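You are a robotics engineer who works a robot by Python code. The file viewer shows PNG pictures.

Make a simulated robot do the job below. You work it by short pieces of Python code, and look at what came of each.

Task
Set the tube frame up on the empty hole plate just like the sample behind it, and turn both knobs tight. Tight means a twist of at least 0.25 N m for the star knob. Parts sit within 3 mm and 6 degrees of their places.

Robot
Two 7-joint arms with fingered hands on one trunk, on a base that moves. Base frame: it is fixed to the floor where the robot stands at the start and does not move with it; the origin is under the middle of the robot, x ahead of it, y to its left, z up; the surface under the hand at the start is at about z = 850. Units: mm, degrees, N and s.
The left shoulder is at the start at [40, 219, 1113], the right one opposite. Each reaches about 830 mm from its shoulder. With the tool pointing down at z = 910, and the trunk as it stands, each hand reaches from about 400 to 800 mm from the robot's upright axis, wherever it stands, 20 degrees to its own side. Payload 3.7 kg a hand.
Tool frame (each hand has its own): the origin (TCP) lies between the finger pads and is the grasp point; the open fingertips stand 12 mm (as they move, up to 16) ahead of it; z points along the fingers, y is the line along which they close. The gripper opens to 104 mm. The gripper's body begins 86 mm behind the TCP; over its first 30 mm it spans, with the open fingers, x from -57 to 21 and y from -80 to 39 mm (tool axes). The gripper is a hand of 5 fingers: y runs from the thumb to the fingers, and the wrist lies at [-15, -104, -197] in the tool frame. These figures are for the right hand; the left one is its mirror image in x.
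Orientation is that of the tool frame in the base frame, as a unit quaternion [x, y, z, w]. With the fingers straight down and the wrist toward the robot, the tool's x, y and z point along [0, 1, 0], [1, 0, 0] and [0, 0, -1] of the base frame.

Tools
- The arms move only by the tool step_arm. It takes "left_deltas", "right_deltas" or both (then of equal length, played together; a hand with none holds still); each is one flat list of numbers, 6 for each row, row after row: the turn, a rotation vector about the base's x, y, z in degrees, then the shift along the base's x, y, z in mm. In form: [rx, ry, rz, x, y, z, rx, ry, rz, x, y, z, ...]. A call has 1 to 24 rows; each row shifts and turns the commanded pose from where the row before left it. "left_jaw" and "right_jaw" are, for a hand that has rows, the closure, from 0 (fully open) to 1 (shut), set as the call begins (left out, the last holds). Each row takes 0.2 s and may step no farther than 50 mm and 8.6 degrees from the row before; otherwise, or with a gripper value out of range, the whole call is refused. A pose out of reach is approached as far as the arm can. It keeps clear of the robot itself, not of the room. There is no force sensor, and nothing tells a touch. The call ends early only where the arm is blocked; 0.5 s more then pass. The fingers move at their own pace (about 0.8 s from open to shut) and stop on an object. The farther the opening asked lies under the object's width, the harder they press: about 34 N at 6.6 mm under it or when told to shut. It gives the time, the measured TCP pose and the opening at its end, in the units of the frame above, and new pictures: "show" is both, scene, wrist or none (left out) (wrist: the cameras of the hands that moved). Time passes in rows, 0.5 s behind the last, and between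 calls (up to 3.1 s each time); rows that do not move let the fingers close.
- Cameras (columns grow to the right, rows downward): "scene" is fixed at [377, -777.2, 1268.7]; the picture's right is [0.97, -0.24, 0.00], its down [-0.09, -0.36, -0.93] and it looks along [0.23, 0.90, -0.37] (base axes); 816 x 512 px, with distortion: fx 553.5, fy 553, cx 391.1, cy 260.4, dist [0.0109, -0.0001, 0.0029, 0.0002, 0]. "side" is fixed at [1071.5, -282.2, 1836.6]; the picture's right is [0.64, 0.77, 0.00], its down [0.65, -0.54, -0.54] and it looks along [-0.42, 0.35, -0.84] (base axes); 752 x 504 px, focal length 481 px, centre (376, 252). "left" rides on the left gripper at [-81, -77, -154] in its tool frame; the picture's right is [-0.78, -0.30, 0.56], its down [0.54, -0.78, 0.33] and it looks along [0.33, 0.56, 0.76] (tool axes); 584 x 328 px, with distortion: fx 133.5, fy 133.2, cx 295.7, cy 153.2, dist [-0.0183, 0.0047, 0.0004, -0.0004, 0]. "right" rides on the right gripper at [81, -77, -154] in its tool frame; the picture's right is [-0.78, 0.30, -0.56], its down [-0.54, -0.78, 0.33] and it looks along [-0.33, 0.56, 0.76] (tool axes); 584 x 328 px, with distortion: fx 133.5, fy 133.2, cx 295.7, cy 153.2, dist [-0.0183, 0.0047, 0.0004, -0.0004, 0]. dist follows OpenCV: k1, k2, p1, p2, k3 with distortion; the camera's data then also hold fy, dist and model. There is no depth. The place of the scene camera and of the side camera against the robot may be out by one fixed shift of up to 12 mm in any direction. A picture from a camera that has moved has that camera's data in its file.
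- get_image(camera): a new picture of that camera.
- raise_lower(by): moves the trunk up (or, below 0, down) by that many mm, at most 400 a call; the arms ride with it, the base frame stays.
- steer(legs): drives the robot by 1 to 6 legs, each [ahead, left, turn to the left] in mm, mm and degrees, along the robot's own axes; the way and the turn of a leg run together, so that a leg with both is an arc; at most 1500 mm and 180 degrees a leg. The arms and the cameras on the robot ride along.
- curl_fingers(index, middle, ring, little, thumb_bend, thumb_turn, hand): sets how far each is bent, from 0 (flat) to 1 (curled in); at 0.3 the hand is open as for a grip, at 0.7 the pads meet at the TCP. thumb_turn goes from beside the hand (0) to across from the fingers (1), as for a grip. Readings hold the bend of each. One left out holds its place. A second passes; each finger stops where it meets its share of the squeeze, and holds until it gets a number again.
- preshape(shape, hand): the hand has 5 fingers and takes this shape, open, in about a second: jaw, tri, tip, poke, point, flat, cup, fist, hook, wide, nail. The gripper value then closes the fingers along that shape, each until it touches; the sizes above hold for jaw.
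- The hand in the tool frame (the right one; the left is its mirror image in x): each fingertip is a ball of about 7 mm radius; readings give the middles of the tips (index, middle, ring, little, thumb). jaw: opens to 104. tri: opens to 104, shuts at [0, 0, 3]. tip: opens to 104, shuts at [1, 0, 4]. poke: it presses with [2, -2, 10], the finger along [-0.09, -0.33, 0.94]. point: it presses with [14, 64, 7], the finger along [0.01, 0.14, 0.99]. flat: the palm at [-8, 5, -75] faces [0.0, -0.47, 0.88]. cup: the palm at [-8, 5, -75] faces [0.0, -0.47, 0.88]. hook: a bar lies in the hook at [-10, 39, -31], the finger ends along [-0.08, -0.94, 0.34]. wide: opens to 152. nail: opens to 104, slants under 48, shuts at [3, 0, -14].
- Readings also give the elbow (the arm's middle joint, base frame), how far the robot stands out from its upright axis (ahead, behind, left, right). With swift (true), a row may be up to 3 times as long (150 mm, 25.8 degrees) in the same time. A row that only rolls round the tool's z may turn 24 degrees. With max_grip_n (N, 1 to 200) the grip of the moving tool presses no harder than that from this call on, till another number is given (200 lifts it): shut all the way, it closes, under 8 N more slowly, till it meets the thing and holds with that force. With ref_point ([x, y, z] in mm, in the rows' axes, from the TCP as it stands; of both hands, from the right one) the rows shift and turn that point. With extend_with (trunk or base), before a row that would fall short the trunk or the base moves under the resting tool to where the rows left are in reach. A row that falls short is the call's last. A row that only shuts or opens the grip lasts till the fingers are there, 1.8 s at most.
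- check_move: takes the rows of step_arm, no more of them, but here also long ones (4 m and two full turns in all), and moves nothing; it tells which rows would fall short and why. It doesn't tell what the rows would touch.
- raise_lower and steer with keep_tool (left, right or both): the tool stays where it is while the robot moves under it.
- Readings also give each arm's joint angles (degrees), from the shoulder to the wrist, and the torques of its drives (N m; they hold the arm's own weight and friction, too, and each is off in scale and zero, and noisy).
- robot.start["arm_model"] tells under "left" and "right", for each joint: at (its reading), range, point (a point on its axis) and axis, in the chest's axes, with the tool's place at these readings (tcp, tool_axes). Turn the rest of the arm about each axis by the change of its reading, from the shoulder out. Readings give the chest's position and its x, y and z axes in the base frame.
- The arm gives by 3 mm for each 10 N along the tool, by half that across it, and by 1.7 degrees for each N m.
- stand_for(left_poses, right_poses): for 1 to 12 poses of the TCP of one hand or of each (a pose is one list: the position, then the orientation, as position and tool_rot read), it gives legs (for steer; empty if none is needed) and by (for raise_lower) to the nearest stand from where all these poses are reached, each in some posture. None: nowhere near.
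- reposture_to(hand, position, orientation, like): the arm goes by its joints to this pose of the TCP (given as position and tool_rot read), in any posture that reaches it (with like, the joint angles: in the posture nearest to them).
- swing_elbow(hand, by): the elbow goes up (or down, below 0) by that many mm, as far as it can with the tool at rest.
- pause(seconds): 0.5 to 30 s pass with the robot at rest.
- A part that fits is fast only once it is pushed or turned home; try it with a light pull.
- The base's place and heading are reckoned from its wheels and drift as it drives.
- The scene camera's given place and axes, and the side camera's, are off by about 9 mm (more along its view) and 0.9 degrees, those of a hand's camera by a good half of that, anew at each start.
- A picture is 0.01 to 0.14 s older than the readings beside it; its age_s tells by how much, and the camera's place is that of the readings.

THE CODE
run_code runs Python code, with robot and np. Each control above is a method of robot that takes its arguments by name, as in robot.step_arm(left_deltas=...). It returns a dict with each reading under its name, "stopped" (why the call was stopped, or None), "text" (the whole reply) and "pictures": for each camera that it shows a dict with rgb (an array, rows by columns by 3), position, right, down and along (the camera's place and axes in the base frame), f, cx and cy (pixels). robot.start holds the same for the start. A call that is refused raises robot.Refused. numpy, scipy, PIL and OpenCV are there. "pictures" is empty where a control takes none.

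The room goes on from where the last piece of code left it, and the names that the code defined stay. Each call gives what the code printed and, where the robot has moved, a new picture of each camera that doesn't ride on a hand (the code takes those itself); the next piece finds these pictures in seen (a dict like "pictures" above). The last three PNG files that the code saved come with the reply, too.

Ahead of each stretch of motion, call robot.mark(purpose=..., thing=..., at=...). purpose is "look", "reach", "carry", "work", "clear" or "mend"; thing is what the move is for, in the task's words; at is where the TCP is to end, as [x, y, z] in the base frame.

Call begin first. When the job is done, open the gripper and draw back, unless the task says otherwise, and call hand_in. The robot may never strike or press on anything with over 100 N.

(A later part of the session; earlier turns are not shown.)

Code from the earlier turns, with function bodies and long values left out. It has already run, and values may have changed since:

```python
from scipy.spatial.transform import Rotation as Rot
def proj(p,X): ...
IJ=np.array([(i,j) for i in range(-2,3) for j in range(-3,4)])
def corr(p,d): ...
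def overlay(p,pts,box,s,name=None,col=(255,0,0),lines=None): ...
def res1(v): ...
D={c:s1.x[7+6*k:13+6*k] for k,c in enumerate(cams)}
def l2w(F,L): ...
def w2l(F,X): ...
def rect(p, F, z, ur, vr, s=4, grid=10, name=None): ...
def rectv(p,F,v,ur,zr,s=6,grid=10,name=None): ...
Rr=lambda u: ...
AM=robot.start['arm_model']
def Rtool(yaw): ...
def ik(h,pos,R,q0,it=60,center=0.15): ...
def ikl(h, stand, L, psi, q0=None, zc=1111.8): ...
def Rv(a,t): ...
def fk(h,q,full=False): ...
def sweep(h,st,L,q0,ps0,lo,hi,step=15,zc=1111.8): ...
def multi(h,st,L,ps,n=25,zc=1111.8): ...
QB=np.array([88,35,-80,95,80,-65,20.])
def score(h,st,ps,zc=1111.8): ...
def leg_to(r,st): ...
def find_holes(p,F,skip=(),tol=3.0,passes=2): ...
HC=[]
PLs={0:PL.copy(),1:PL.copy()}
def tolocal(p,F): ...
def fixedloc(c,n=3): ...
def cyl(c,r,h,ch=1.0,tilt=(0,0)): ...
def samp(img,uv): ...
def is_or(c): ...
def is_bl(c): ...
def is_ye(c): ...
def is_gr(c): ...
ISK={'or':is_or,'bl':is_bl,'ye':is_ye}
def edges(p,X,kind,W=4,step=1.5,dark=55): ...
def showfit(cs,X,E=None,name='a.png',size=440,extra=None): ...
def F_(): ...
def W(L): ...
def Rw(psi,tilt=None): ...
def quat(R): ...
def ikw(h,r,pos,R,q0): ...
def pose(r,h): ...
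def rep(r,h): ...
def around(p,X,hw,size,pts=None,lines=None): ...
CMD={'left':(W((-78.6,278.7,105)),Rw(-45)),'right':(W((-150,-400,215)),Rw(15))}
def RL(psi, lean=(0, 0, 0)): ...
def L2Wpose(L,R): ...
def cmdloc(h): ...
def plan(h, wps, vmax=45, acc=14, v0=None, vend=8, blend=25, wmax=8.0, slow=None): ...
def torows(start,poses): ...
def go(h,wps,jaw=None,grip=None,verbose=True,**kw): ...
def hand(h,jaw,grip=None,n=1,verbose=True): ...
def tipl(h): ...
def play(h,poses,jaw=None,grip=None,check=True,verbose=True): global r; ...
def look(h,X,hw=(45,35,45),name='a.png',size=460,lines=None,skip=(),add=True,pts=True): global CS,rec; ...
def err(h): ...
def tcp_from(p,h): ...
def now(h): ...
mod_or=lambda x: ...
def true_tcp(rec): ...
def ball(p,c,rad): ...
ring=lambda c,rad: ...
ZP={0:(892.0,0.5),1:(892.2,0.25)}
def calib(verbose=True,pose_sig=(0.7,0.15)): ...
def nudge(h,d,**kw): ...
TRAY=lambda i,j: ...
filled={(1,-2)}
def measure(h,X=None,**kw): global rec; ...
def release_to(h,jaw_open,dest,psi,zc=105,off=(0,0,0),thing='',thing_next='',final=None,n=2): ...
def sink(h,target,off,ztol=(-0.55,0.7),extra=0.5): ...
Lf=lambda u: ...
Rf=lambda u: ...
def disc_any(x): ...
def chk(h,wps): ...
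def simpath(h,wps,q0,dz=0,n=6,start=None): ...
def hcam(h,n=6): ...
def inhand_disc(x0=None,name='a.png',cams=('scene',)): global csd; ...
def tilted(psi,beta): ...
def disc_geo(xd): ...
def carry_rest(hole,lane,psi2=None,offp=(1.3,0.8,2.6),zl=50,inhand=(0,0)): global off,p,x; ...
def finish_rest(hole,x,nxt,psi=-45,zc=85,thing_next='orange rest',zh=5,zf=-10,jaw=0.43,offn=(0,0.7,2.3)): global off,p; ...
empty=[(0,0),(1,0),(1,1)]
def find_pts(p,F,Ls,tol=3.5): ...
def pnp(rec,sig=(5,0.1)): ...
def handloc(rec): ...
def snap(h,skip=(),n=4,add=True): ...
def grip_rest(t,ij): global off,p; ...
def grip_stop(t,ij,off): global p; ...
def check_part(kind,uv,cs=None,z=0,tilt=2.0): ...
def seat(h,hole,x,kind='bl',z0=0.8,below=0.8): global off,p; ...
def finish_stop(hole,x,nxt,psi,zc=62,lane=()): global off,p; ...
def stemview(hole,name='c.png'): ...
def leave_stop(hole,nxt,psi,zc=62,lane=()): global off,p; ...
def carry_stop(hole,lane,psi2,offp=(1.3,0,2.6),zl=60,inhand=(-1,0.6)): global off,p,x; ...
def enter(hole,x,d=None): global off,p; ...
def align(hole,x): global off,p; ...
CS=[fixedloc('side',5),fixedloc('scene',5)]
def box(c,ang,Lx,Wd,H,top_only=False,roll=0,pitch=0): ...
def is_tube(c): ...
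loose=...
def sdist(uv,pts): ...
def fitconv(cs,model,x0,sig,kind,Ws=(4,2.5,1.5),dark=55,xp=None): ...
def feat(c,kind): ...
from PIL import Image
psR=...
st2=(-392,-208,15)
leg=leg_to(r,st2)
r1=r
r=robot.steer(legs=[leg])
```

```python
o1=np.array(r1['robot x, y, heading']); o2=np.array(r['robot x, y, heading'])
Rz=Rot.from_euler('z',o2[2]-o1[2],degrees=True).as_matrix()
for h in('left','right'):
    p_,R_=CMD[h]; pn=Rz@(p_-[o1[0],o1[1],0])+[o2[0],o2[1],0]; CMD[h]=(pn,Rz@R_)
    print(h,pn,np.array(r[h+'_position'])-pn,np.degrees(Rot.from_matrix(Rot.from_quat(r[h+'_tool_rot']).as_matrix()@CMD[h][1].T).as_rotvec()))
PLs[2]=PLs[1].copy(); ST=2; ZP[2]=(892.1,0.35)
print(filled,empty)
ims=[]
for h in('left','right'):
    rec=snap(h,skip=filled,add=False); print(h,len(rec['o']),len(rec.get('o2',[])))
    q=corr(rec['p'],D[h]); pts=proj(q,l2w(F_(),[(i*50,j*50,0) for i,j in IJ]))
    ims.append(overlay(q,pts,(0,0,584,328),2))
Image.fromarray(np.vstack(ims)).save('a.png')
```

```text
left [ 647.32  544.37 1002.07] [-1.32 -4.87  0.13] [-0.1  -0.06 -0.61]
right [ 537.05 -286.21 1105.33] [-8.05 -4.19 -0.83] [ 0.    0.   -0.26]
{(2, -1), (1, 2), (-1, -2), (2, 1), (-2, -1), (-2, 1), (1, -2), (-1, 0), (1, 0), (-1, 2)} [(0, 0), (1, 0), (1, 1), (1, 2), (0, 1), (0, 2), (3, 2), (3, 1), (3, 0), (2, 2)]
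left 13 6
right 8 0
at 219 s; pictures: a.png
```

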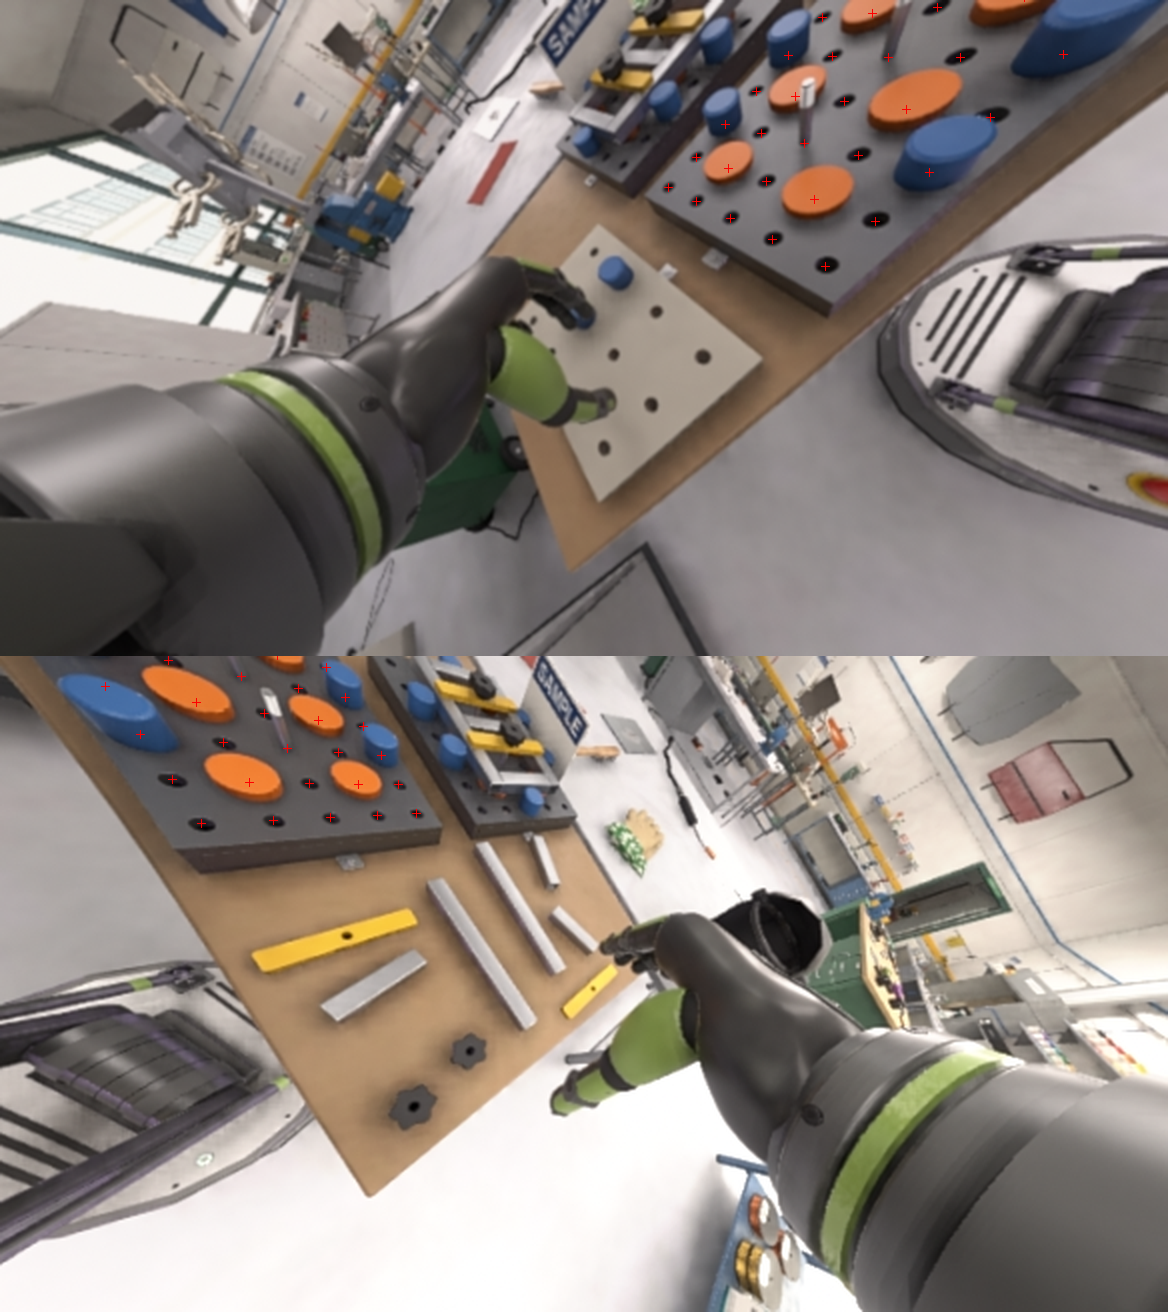

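```python
Rzi=Rz.T
A1=np.array(r1['chest axes']);A2=np.array(r['chest axes']); c1=np.array(r1['chest position']);c2=np.array(r['chest position'])
y1=np.degrees(np.arctan2(A1[0,1],A1[0,0]));y2=np.degrees(np.arctan2(A2[0,1],A2[0,0])); Rz2=Rot.from_euler('z',y2-y1,degrees=True).as_matrix(); print(y1,y2)
for h in('left','right'):
    pn,Rn=CMD[h]; p_=Rzi@(pn-[o2[0],o2[1],0])+[o1[0],o1[1],0]; R_=Rzi@Rn
    print(h,'before: read-cmd',np.array(r1[h+'_position'])-p_,np.degrees(Rot.from_matrix(Rot.from_quat(r1[h+'_tool_rot']).as_matrix()@R_.T).as_rotvec()))
    pn=Rz2@(p_-[c1[0],c1[1],0])+[c2[0],c2[1],0]; CMD[h]=(pn,Rz2@R_)
    print(h,pn,np.array(r[h+'_position'])-pn,np.degrees(Rot.from_matrix(Rot.from_quat(r[h+'_tool_rot']).as_matrix()@CMD[h][1].T).as_rotvec()))
for h in('left','right'): rec=snap(h,skip=filled,n=6)
calib()
for rec in HC[-2:]:
    p_,R_=true_tcp(rec); print(rec['h'],p_,p_-cmdloc(rec['h'])[0],np.degrees(Rot.from_matrix(R_@cmdloc(rec['h'])[1].T).as_rotvec()))
```

```text
-14.436469428133034 0.6188322401100914
left before: read-cmd [1.57 1.69 1.33] [-0.11 -0.04 -0.29]
left [ 645.74  539.02 1002.07] [0.26 0.48 0.13] [-0.1  -0.06 -0.37]
right before: read-cmd [-1.39  2.34  0.57] [ 0.    0.   -0.07]
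right [ 531.92 -291.09 1105.33] [-2.92  0.69 -0.83] [ 0.    0.   -0.02]
plate@ 2 [619.57 203.58 892.15 -14.35] [1.01 0.89 0.31 0.12] D {'left': array([ 2.94,  0.94, -9.94,  0.2 , -0.19, -0.2 ]), 'right': array([ 0.26, -3.68, -3.68,  0.66,  0.39,  0.12])} rms 0.43
left [-58.81 332.01 110.63] [-1.03  0.55  0.7 ] [ 0.1  -0.05 -0.1 ]
right [  35.08 -501.2   213.22] [-2.6  -0.24  0.04] [-0.09  0.1  -0.  ]
at 219 s; pictures: none, as the robot has not moved
```

```python
print(ISK.keys())
robot.mark(purpose='reach',thing='long tube',at=W((82.7,-375.1,-25.5)).tolist())
r=robot.preshape(shape='tri',hand='right')
t=loose['L1']; offR=np.array([-1.5,0,1.0])
d=np.array([t[0],t[1],12])-offR
go('right',[((d[0]-5,d[1]-15,70),RL(t[2]-90)),(d,RL(t[2]-90))],jaw=0.5,vend=5,blend=40)
p,off=measure('right',(t[0],t[1],-10),hw=(70,110,110))
print(r['right_fingertips'])
```

```text
dict_keys(['or', 'bl', 'ye', 'tu', 'ts'])
right t 222.9 stop None pos [  82.81 -374.44    9.25] psi 1.85 z-lean [ 0.09 -0.07] gap 50.6 q [ 84.  75. -88. 135.  50. -78.  77.] bend [0.5, 0.5, 0.95, 0.96, 0.51, 1.0]
   rows 8 err [-1.33  0.66 -1.75]
  true [  81.73 -374.4     8.82] off [-2.41  0.7  -2.18] holes 2
[[9.2, 33.7, 3.7], [-8.8, 33.5, 3.0], [-24.7, -6.9, -55.5], [-36.0, -7.9, -61.3], [-0.5, -33.2, 3.0]]
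at 223 s; pictures: scene, side, a.png
```

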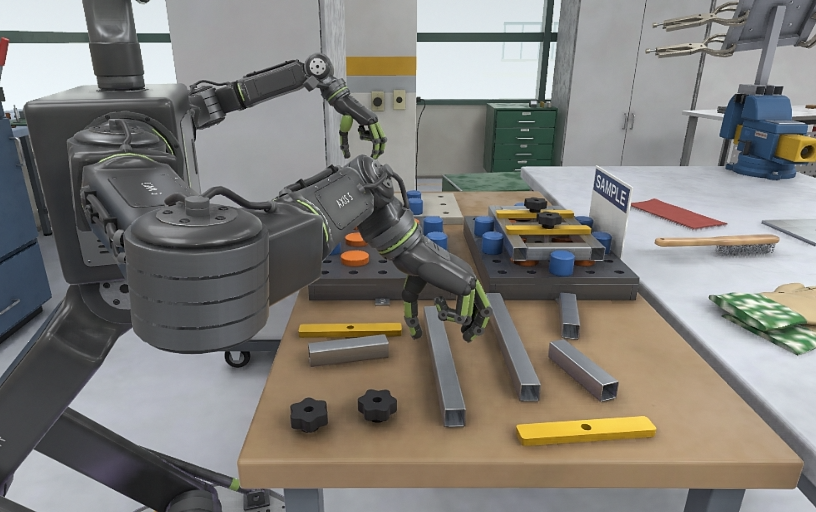

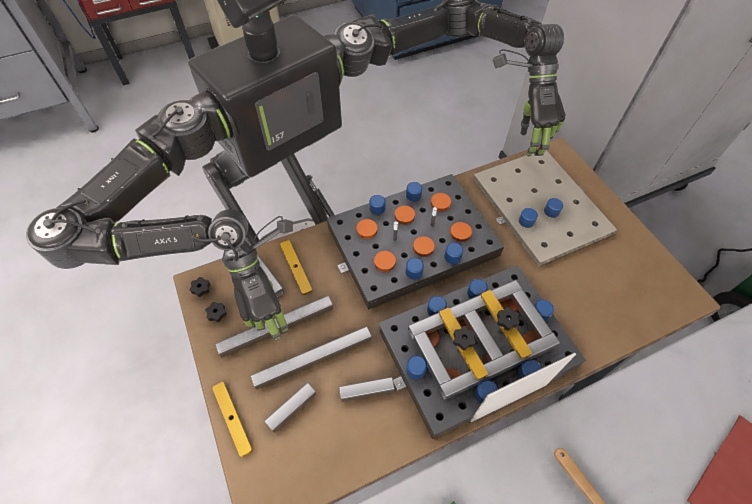

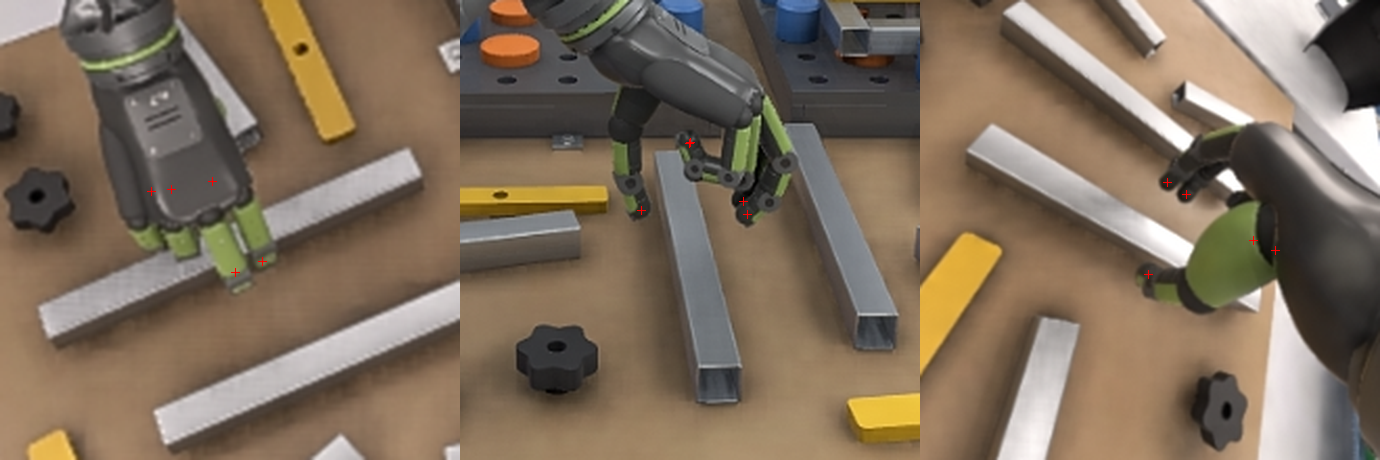

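```python
def boxlines(c,ang,Lx,Wd,H,roll=0,pitch=0):
    B=box(c,ang,Lx,Wd,H,False,roll,pitch) # order a,b,z
    idx=[(0,2),(2,6),(6,4),(4,0),(1,3),(3,7),(7,5),(5,1),(0,1),(2,3),(4,5),(6,7)]
    return [B[list(i)] for i in idx]
hc=CS[2]
ls=[]
for k in('L1','L2'):
    t=loose[k]; ls+=boxlines((t[0],t[1],-16.7),t[2],258.5,24,24)
t=loose['A']; ls+=boxlines((t[0],t[1],-16.7),t[2],108,24,24)
t=loose['L1']; e=np.array([np.cos(np.radians(t[2])),np.sin(np.radians(t[2])),0])
c=np.array([t[0],t[1],-28])
row=lambda L_:np.hstack([around(CS[0],c+e*125,16,380,None,L_),around(CS[0],c-e*125,16,380,None,L_),around(CS[1],c-e*125,22,380,None,L_),around(hc,c+e*115,26,380,None,L_)])
Image.fromarray(np.vstack([row(None),row(ls)])).save('a.png')
Image.fromarray(overlay(hc,[],(60,20,400,300),4,lines=[proj(hc,l) for l in ls])).save('b.png')
```

```text
at 223 s; pictures: a.png, b.png
```

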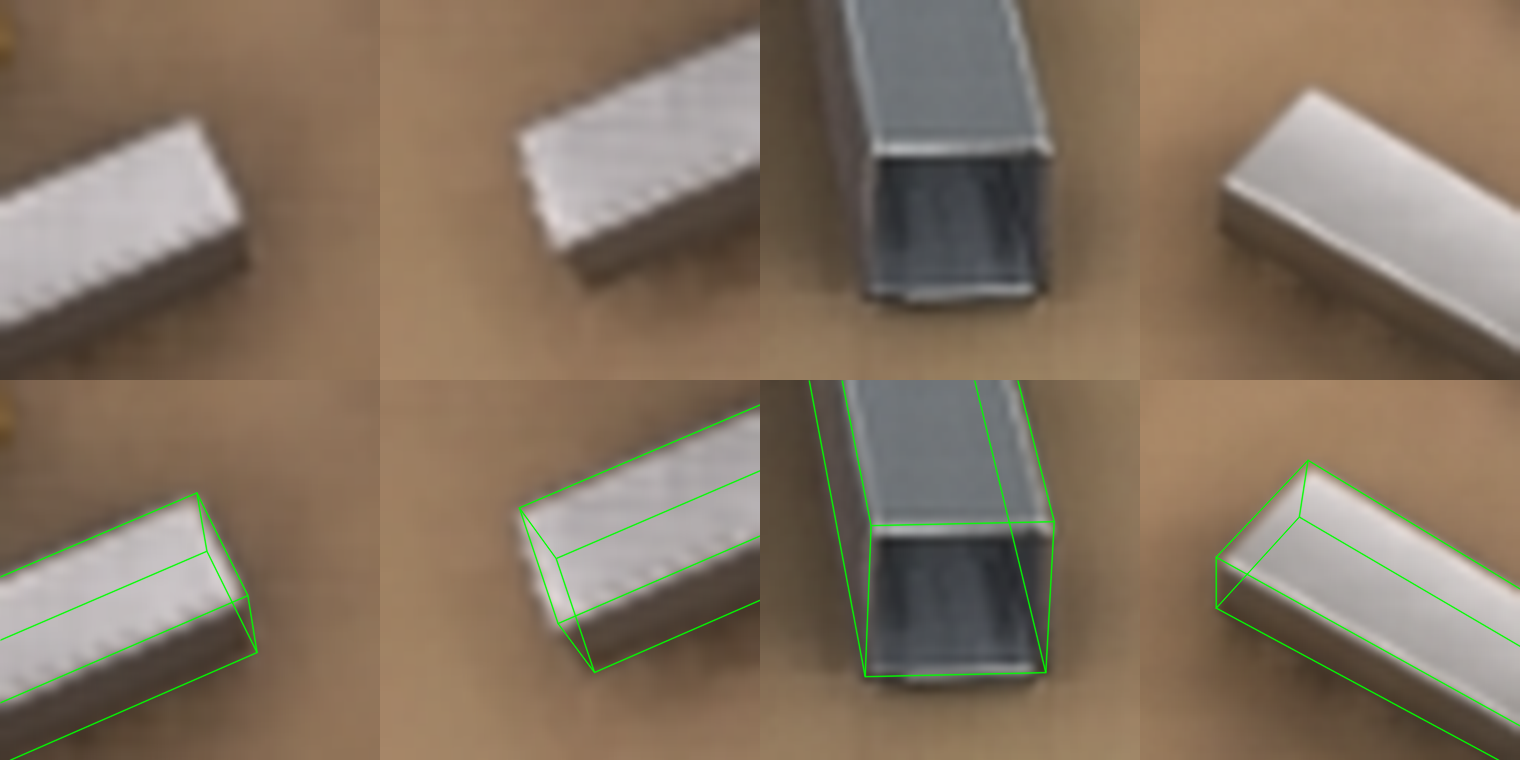

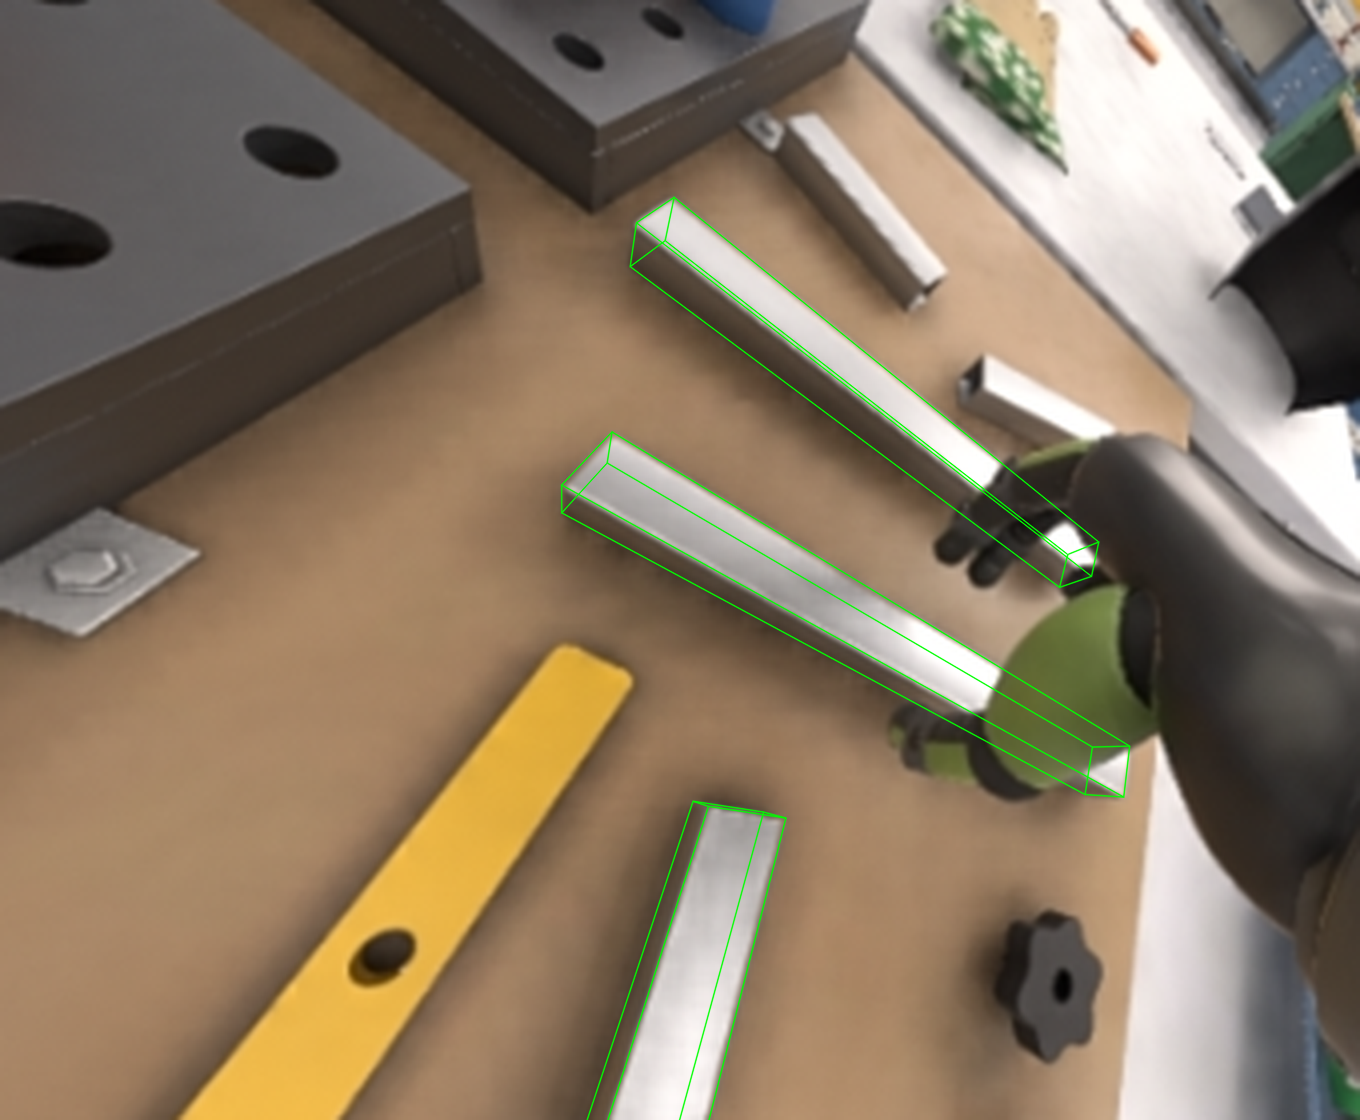

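```python
t=loose['L1']; R0=cmdloc('right')[1]
go('right',[(np.array([82.7,-375.5,-25.3])-[-1.9,0.7,-1.6],R0)],vend=4,acc=7)
hand('right',1.0,grip=16,n=5); print(r['right_fingertips'])
p,off=measure('right',(t[0],t[1],-20),hw=(40,50,60))
```

```text
right t 224.0 stop None pos [  81.41 -375.    -23.45] psi 2.01 z-lean [ 0.09 -0.07] gap 50.6 q [ 79.  75. -91. 134.  43. -75.  80.] bend [0.5, 0.5, 0.95, 0.96, 0.51, 1.0]
   rows 4 err [-3.19  1.2   0.25]
right t 226.6 stop None pos [  81.19 -374.95  -23.25] psi 2.01 z-lean [ 0.09 -0.07] gap 20.3 q [ 79.  75. -91. 134.  43. -75.  80.] bend [0.63, 0.63, 1.0, 1.0, 0.61, 1.0]
   rows 5 err [-3.41  1.25  0.45]
[[7.7, 16.1, 3.6], [-10.1, 15.9, 2.7], [-24.3, -7.5, -62.9], [-35.8, -6.4, -68.8], [0.1, -17.2, 2.9]]
  true [  81.4  -376.19  -23.16] off [-3.2   0.01  0.54] holes 0
at 227 s; pictures: scene, side, a.png
```

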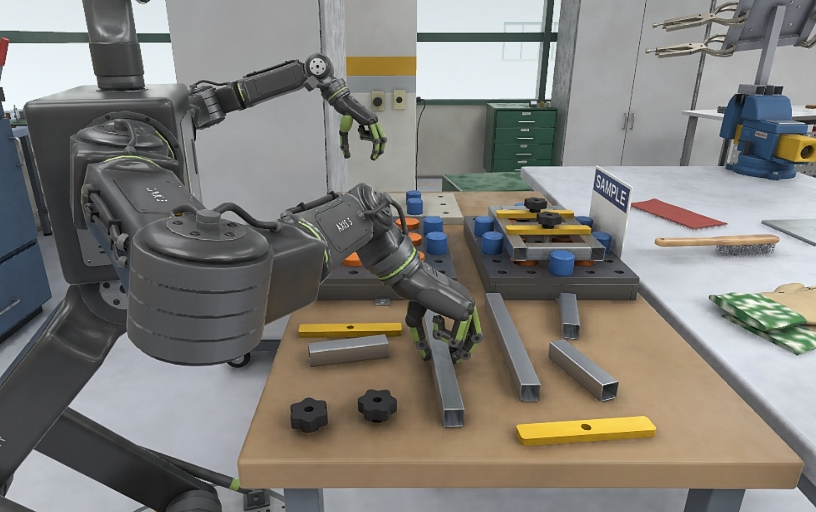

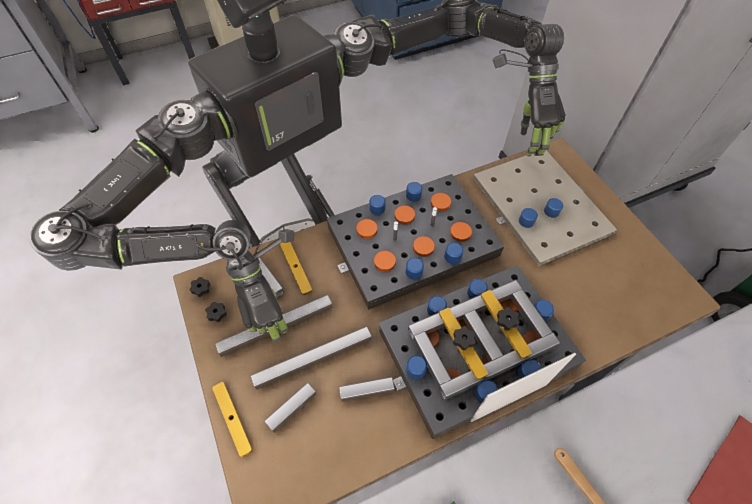

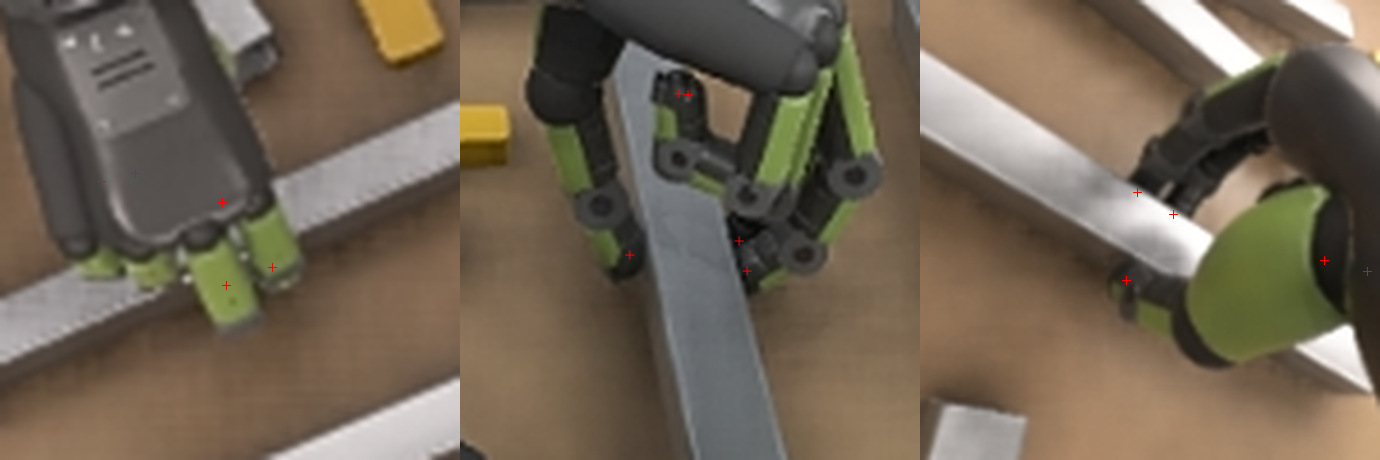

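```python
robot.mark(purpose='carry',thing='long tube',at=W((-67,0,29.5)).tolist())
p0,R0=cmdloc('right')
go('right',[((p0[0],p0[1],35),R0),((20,-320,68),RL(0))],v0=3,acc=8,vend=12,blend=30); print(r['right_fingertips'])
p,off=measure('right',(20,-320,55),hw=(90,130,130))
```

```text
CHECK: right hand would fall short: row 6, 7 (row 6: joint 4 at its end (1 is at the shoulder); short by 6.0 mm and 0.0 degrees; the last pose is in reach with the trunk moved by -50.0 mm; with extend_with the robot looks for a place from which the rows are in reach)
right fingertips at the last pose, as now bent (base frame): [[574.0, -106.0, 956.0], [570.0, -123.0, 957.0], [544.0, -132.0, 1023.0], [541.0, -143.0, 1029.0], [539.0, -105.0, 957.0]]
Traceback (most recent call last):
  File "code100", line 3, in <module>
    go('right',[((p0[0],p0[1],35),R0),((20,-320,68),RL(0))],v0=3,acc=8,vend=12,blend=30); print(r['right_fingertips'])
    ~~^^^^^^^^^^^^^^^^^^^^^^^^^^^^^^^^^^^^^^^^^^^^^^^^^^^^^^^^^^^^^^^^^^^^^^^^^^^^^^^^^^
  File "code21", line 51, in go
    def go(h,wps,jaw=None,grip=None,verbose=True,**kw): return play(h,plan(h,wps,**kw),jaw,grip,verbose=verbose)
                                                               ~~~~^^^^^^^^^^^^^^^^^^^^^^^^^^^^^^^^^^^^^^^^^^^^^
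  File "code22", line 8, in play
    if 'every row is in reach' not in c['text']: print('CHECK:',c['text']); raise RuntimeError('would fall short')
                                                                            ^^^^^^^^^^^^^^^^^^^^^^^^^^^^^^^^^^^^^^
RuntimeError: would fall short
at 227 s; pictures: scene, side
```

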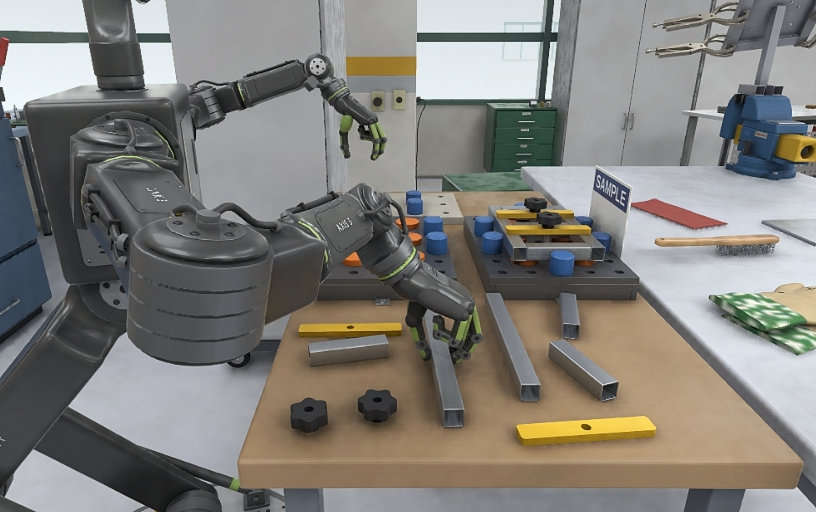

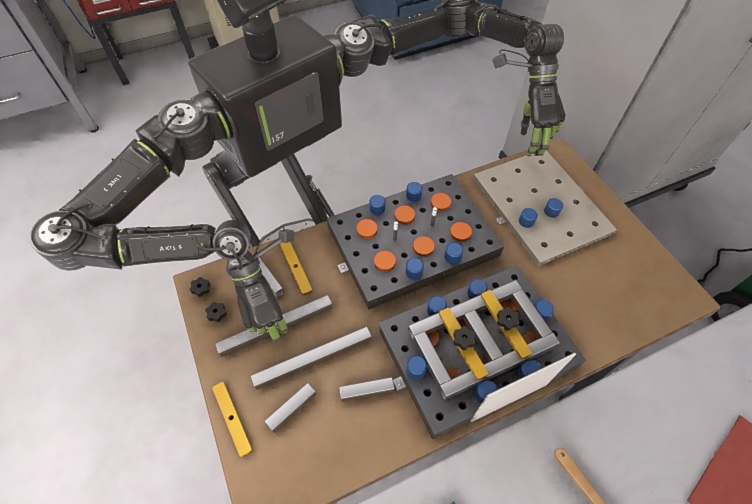

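```python
p0,R0=cmdloc('right')
wps=[((p0[0],p0[1],35),R0),((70,-250,95),RL(0)),((-62,0,95),RL(0)),((-62,0,33),RL(0))]
print(chk('right',wps)); simpath('right',wps,r['right_joint angles'])
```

```text
every row is in reach
right fingertips at the last pose, as now bent (base frame): [[574.0, 224.0, 921.0], [570.0, 207.0, 922.0], [544.0, 198.0, 988.0], [541.0, 188.0, 994.0], [539.0, 225.0, 922.0]]
[  85. -376.   35.] q [ 79.  75. -77. 135.  54. -83.  74.] emax 0.0 min margin 9 elbow [-117. -671.  213.]
[  70 -250   95] q [106.  47. -94. 129.  67. -94.  96.] emax 0.0 min margin 9 elbow [ -20. -558.  290.]
[-62   0  95] q [ 120.   -9. -101.  102.   86.  -90.  124.] emax 0.0 min margin 13 elbow [ -50. -269.  382.]
[-62   0  33] q [ 111.  -11. -104.  103.   77.  -91.  129.] emax 0.0 min margin 12 elbow [ -32. -255.  332.]
at 227 s; pictures: scene, side
```

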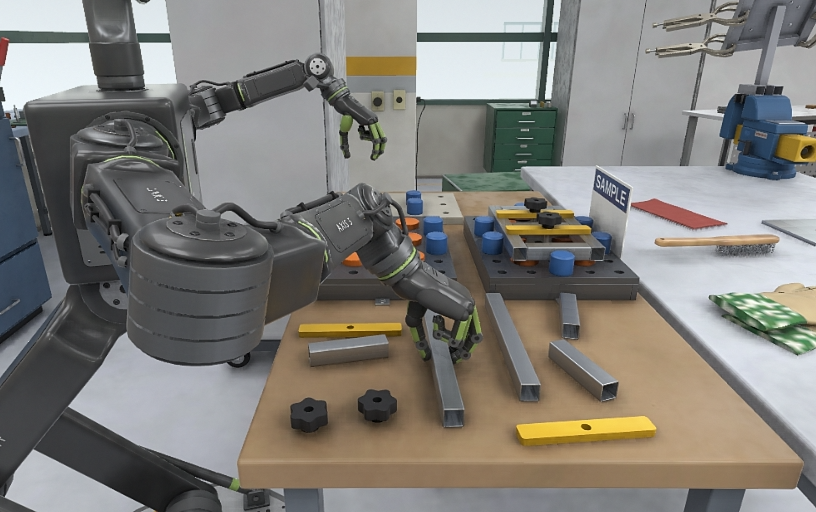

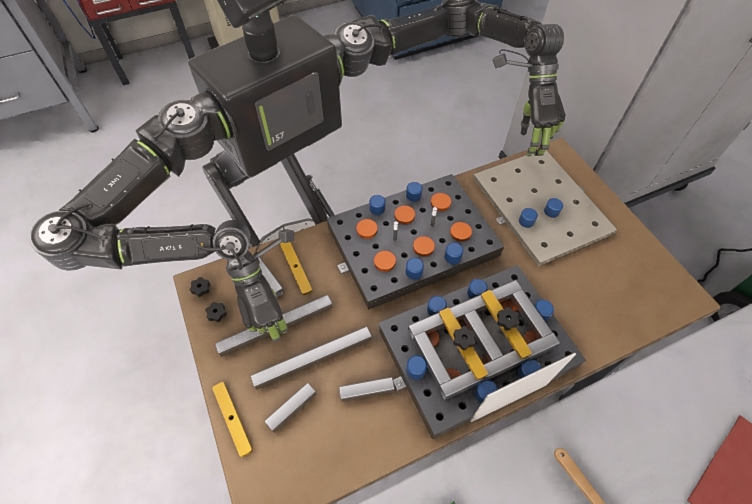

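```python
go('right',[((p0[0],p0[1],45),R0),((72,-270,98),RL(0))],v0=3,acc=8,vend=12,blend=35); print(r['right_fingertips'])
p,off=measure('right',(70,-270,85),hw=(90,130,130))
```

```text
right t 228.7 stop None pos [  70.19 -269.39   98.85] psi 0.06 z-lean [-0.05 -0.25] gap 20.2 q [ 97.  51. -82. 131.  64. -99.  90.] bend [0.63, 0.63, 1.0, 1.0, 0.61, 1.0]
   rows 8 err [-1.81  0.61  0.85]
[[8.3, 16.0, 4.0], [-9.4, 15.7, 2.6], [-24.8, -4.7, -65.4], [-37.1, -6.2, -70.5], [0.1, -17.2, 2.9]]
  true [  69.47 -269.41   96.5 ] off [-2.53  0.59 -1.5 ] holes 6
at 229 s; pictures: scene, side, a.png
```

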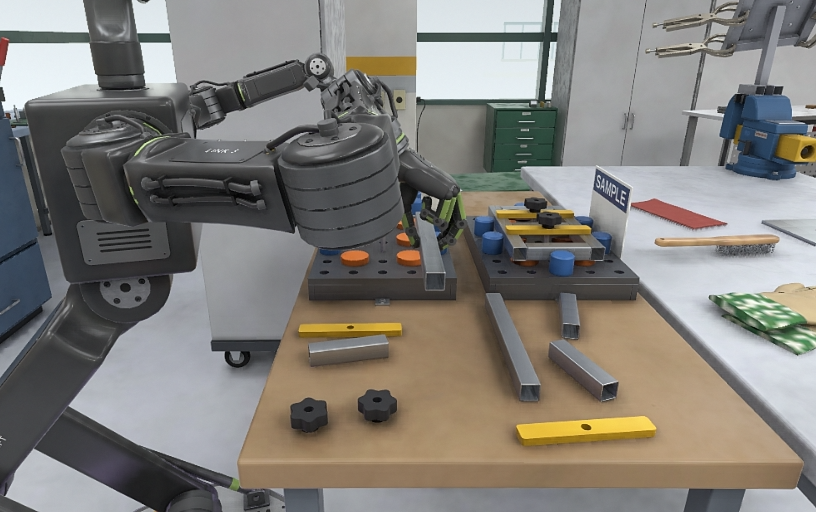

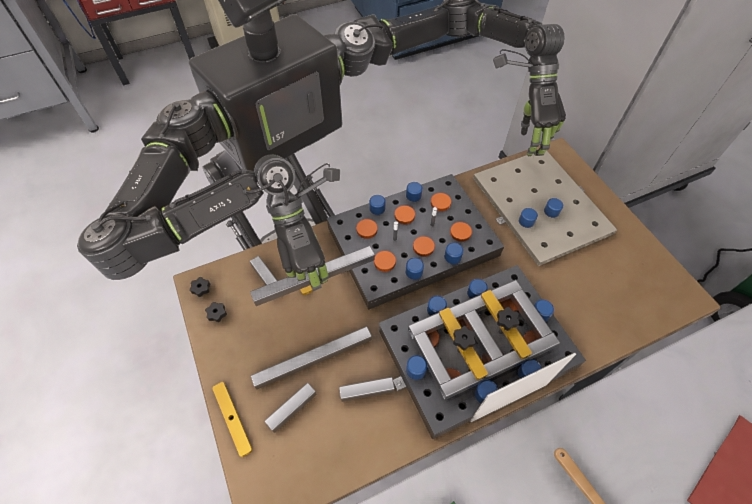

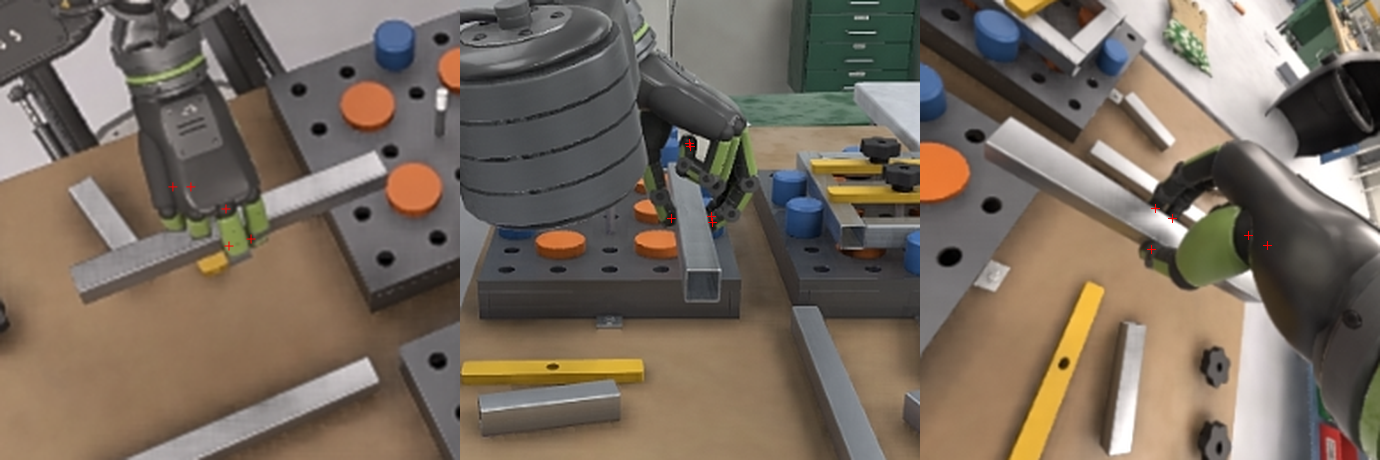

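```python
def tubeview(x,Lx,cs=None,name='a.png',hw=(16,16,24,26,20),size=300):
    cs=cs or CS
    c=np.array(x[:3]); Rr=Rot.from_euler('xyz',[x[4],x[5],x[3]],degrees=True); e=Rr.apply([1,0,0]); cm=c-Rr.apply([0,0,12]); k=Lx/2-4
    ls=boxlines(c,x[3],Lx,24,24,x[4],x[5])
    row=lambda L_:np.hstack([around(cs[0],cm+e*k,hw[0],size,None,L_),around(cs[0],cm-e*k,hw[1],size,None,L_),around(cs[1],cm-e*k,hw[2],size,None,L_),around(cs[2],cm+e*k,hw[3],size,None,L_),around(cs[2],cm-e*k,hw[4],size,None,L_)])
    Image.fromarray(np.vstack([row(None),row(ls)])).save(name)
tubeview([p[0],p[1],p[2]+6,90,0,0],258)
```

```text
at 229 s; pictures: a.png
```

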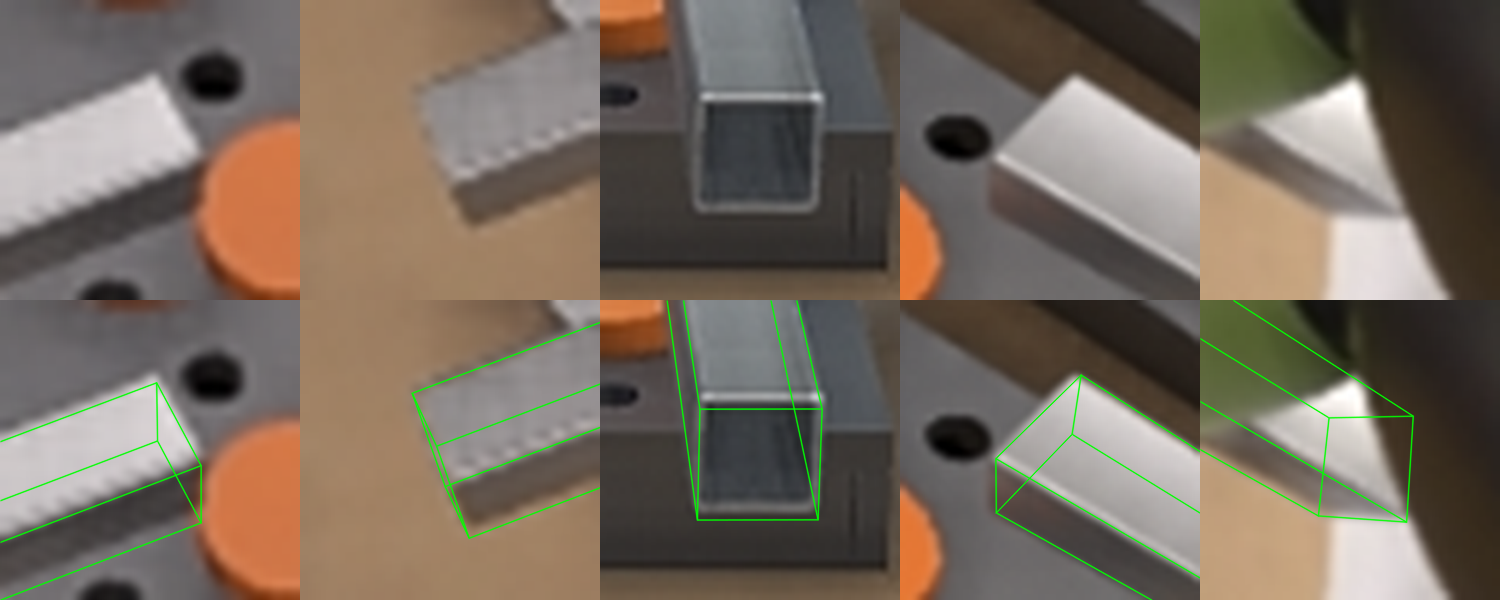

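```python
d=np.array([-63.5,0,34.5])-[-2.3,0.6,0.8]
go('right',[((d[0],d[1],98),RL(0)),(d,RL(0))],v0=8,acc=8,vmax=40,vend=3,blend=22); print(r['right_fingertips'])
p,off=measure('right',(-63,0,25),hw=(80,80,130))
tubeview([p[0],p[1],p[2]+6,90,0,0],258,name='b.png',hw=(16,16,18,26,20))
```

```text
right t 231.7 stop None pos [-63.84  -0.1   33.95] psi 0.06 z-lean [-0.05 -0.25] gap 19.8 q [ 100.   -8.  -96.  104.   68. -103.  126.] bend [0.63, 0.63, 1.0, 1.0, 0.61, 1.0]
   rows 13 err [-2.64  0.5   0.25]
[[8.3, 16.0, 4.0], [-9.4, 15.7, 2.6], [-24.8, -4.7, -65.4], [-37.1, -6.2, -70.5], [0.1, -17.2, 2.9]]
  true [-65.49  -0.49  33.8 ] off [-4.29  0.11  0.1 ] holes 8
at 232 s; pictures: scene, side, a.png, b.png
```

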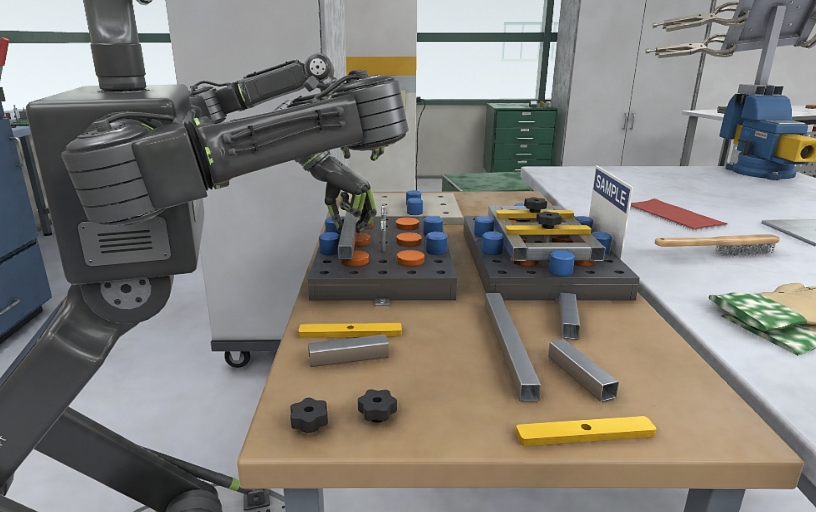

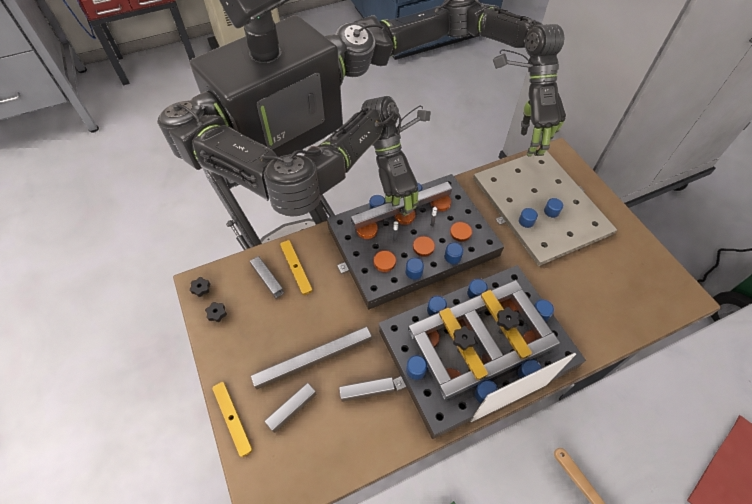

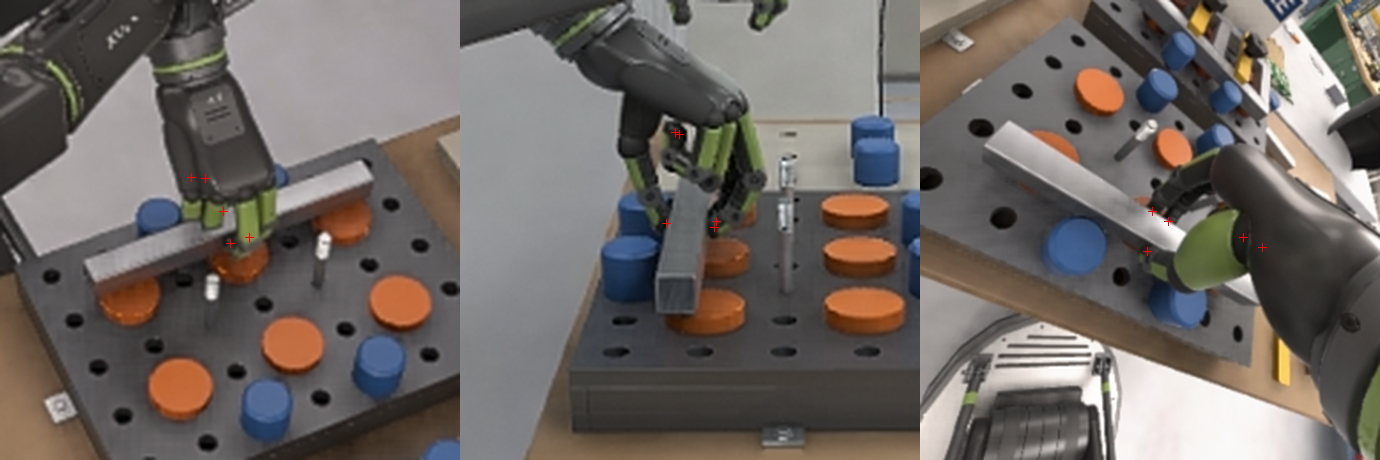

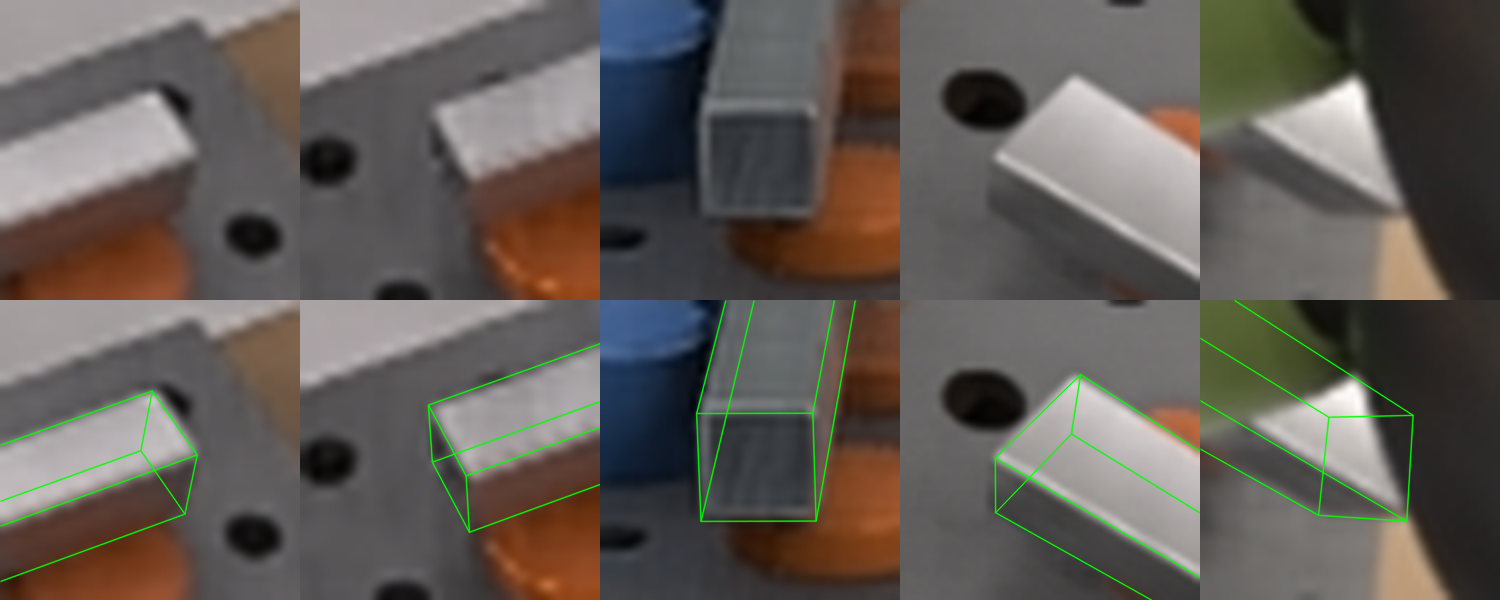

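```python
p0,R0=cmdloc('right')
go('right',[(p0+[-3.6,0.1,-4.0],R0),(p0+[-3.8,0.1,-5.4],R0)],v0=2,acc=2,vend=1.5,blend=0.5); print(r['right_fingertips'])
p,off=measure('right',(-67,0,25),hw=(80,50,130))
tubeview([-68,0,36,90,0,0],258,name='b.png',hw=(16,16,18,26,20))
```

```text
right t 232.5 stop None pos [-66.07   0.56  30.55] psi -0.03 z-lean [ 0.18 -0.14] gap 20.0 q [ 100.   -9.  -96.  105.   68. -103.  126.] bend [0.63, 0.63, 1.0, 1.0, 0.62, 1.0]
   rows 3 err [-1.07  1.06  2.25]
[[8.3, 16.0, 4.0], [-9.4, 15.7, 2.6], [-24.8, -4.7, -65.4], [-37.1, -6.2, -70.5], [1.4, -18.2, 3.1]]
  true [-67.83  -0.26  29.86] off [-2.83  0.24  1.56] holes 6
at 233 s; pictures: scene, side, a.png, b.png
```

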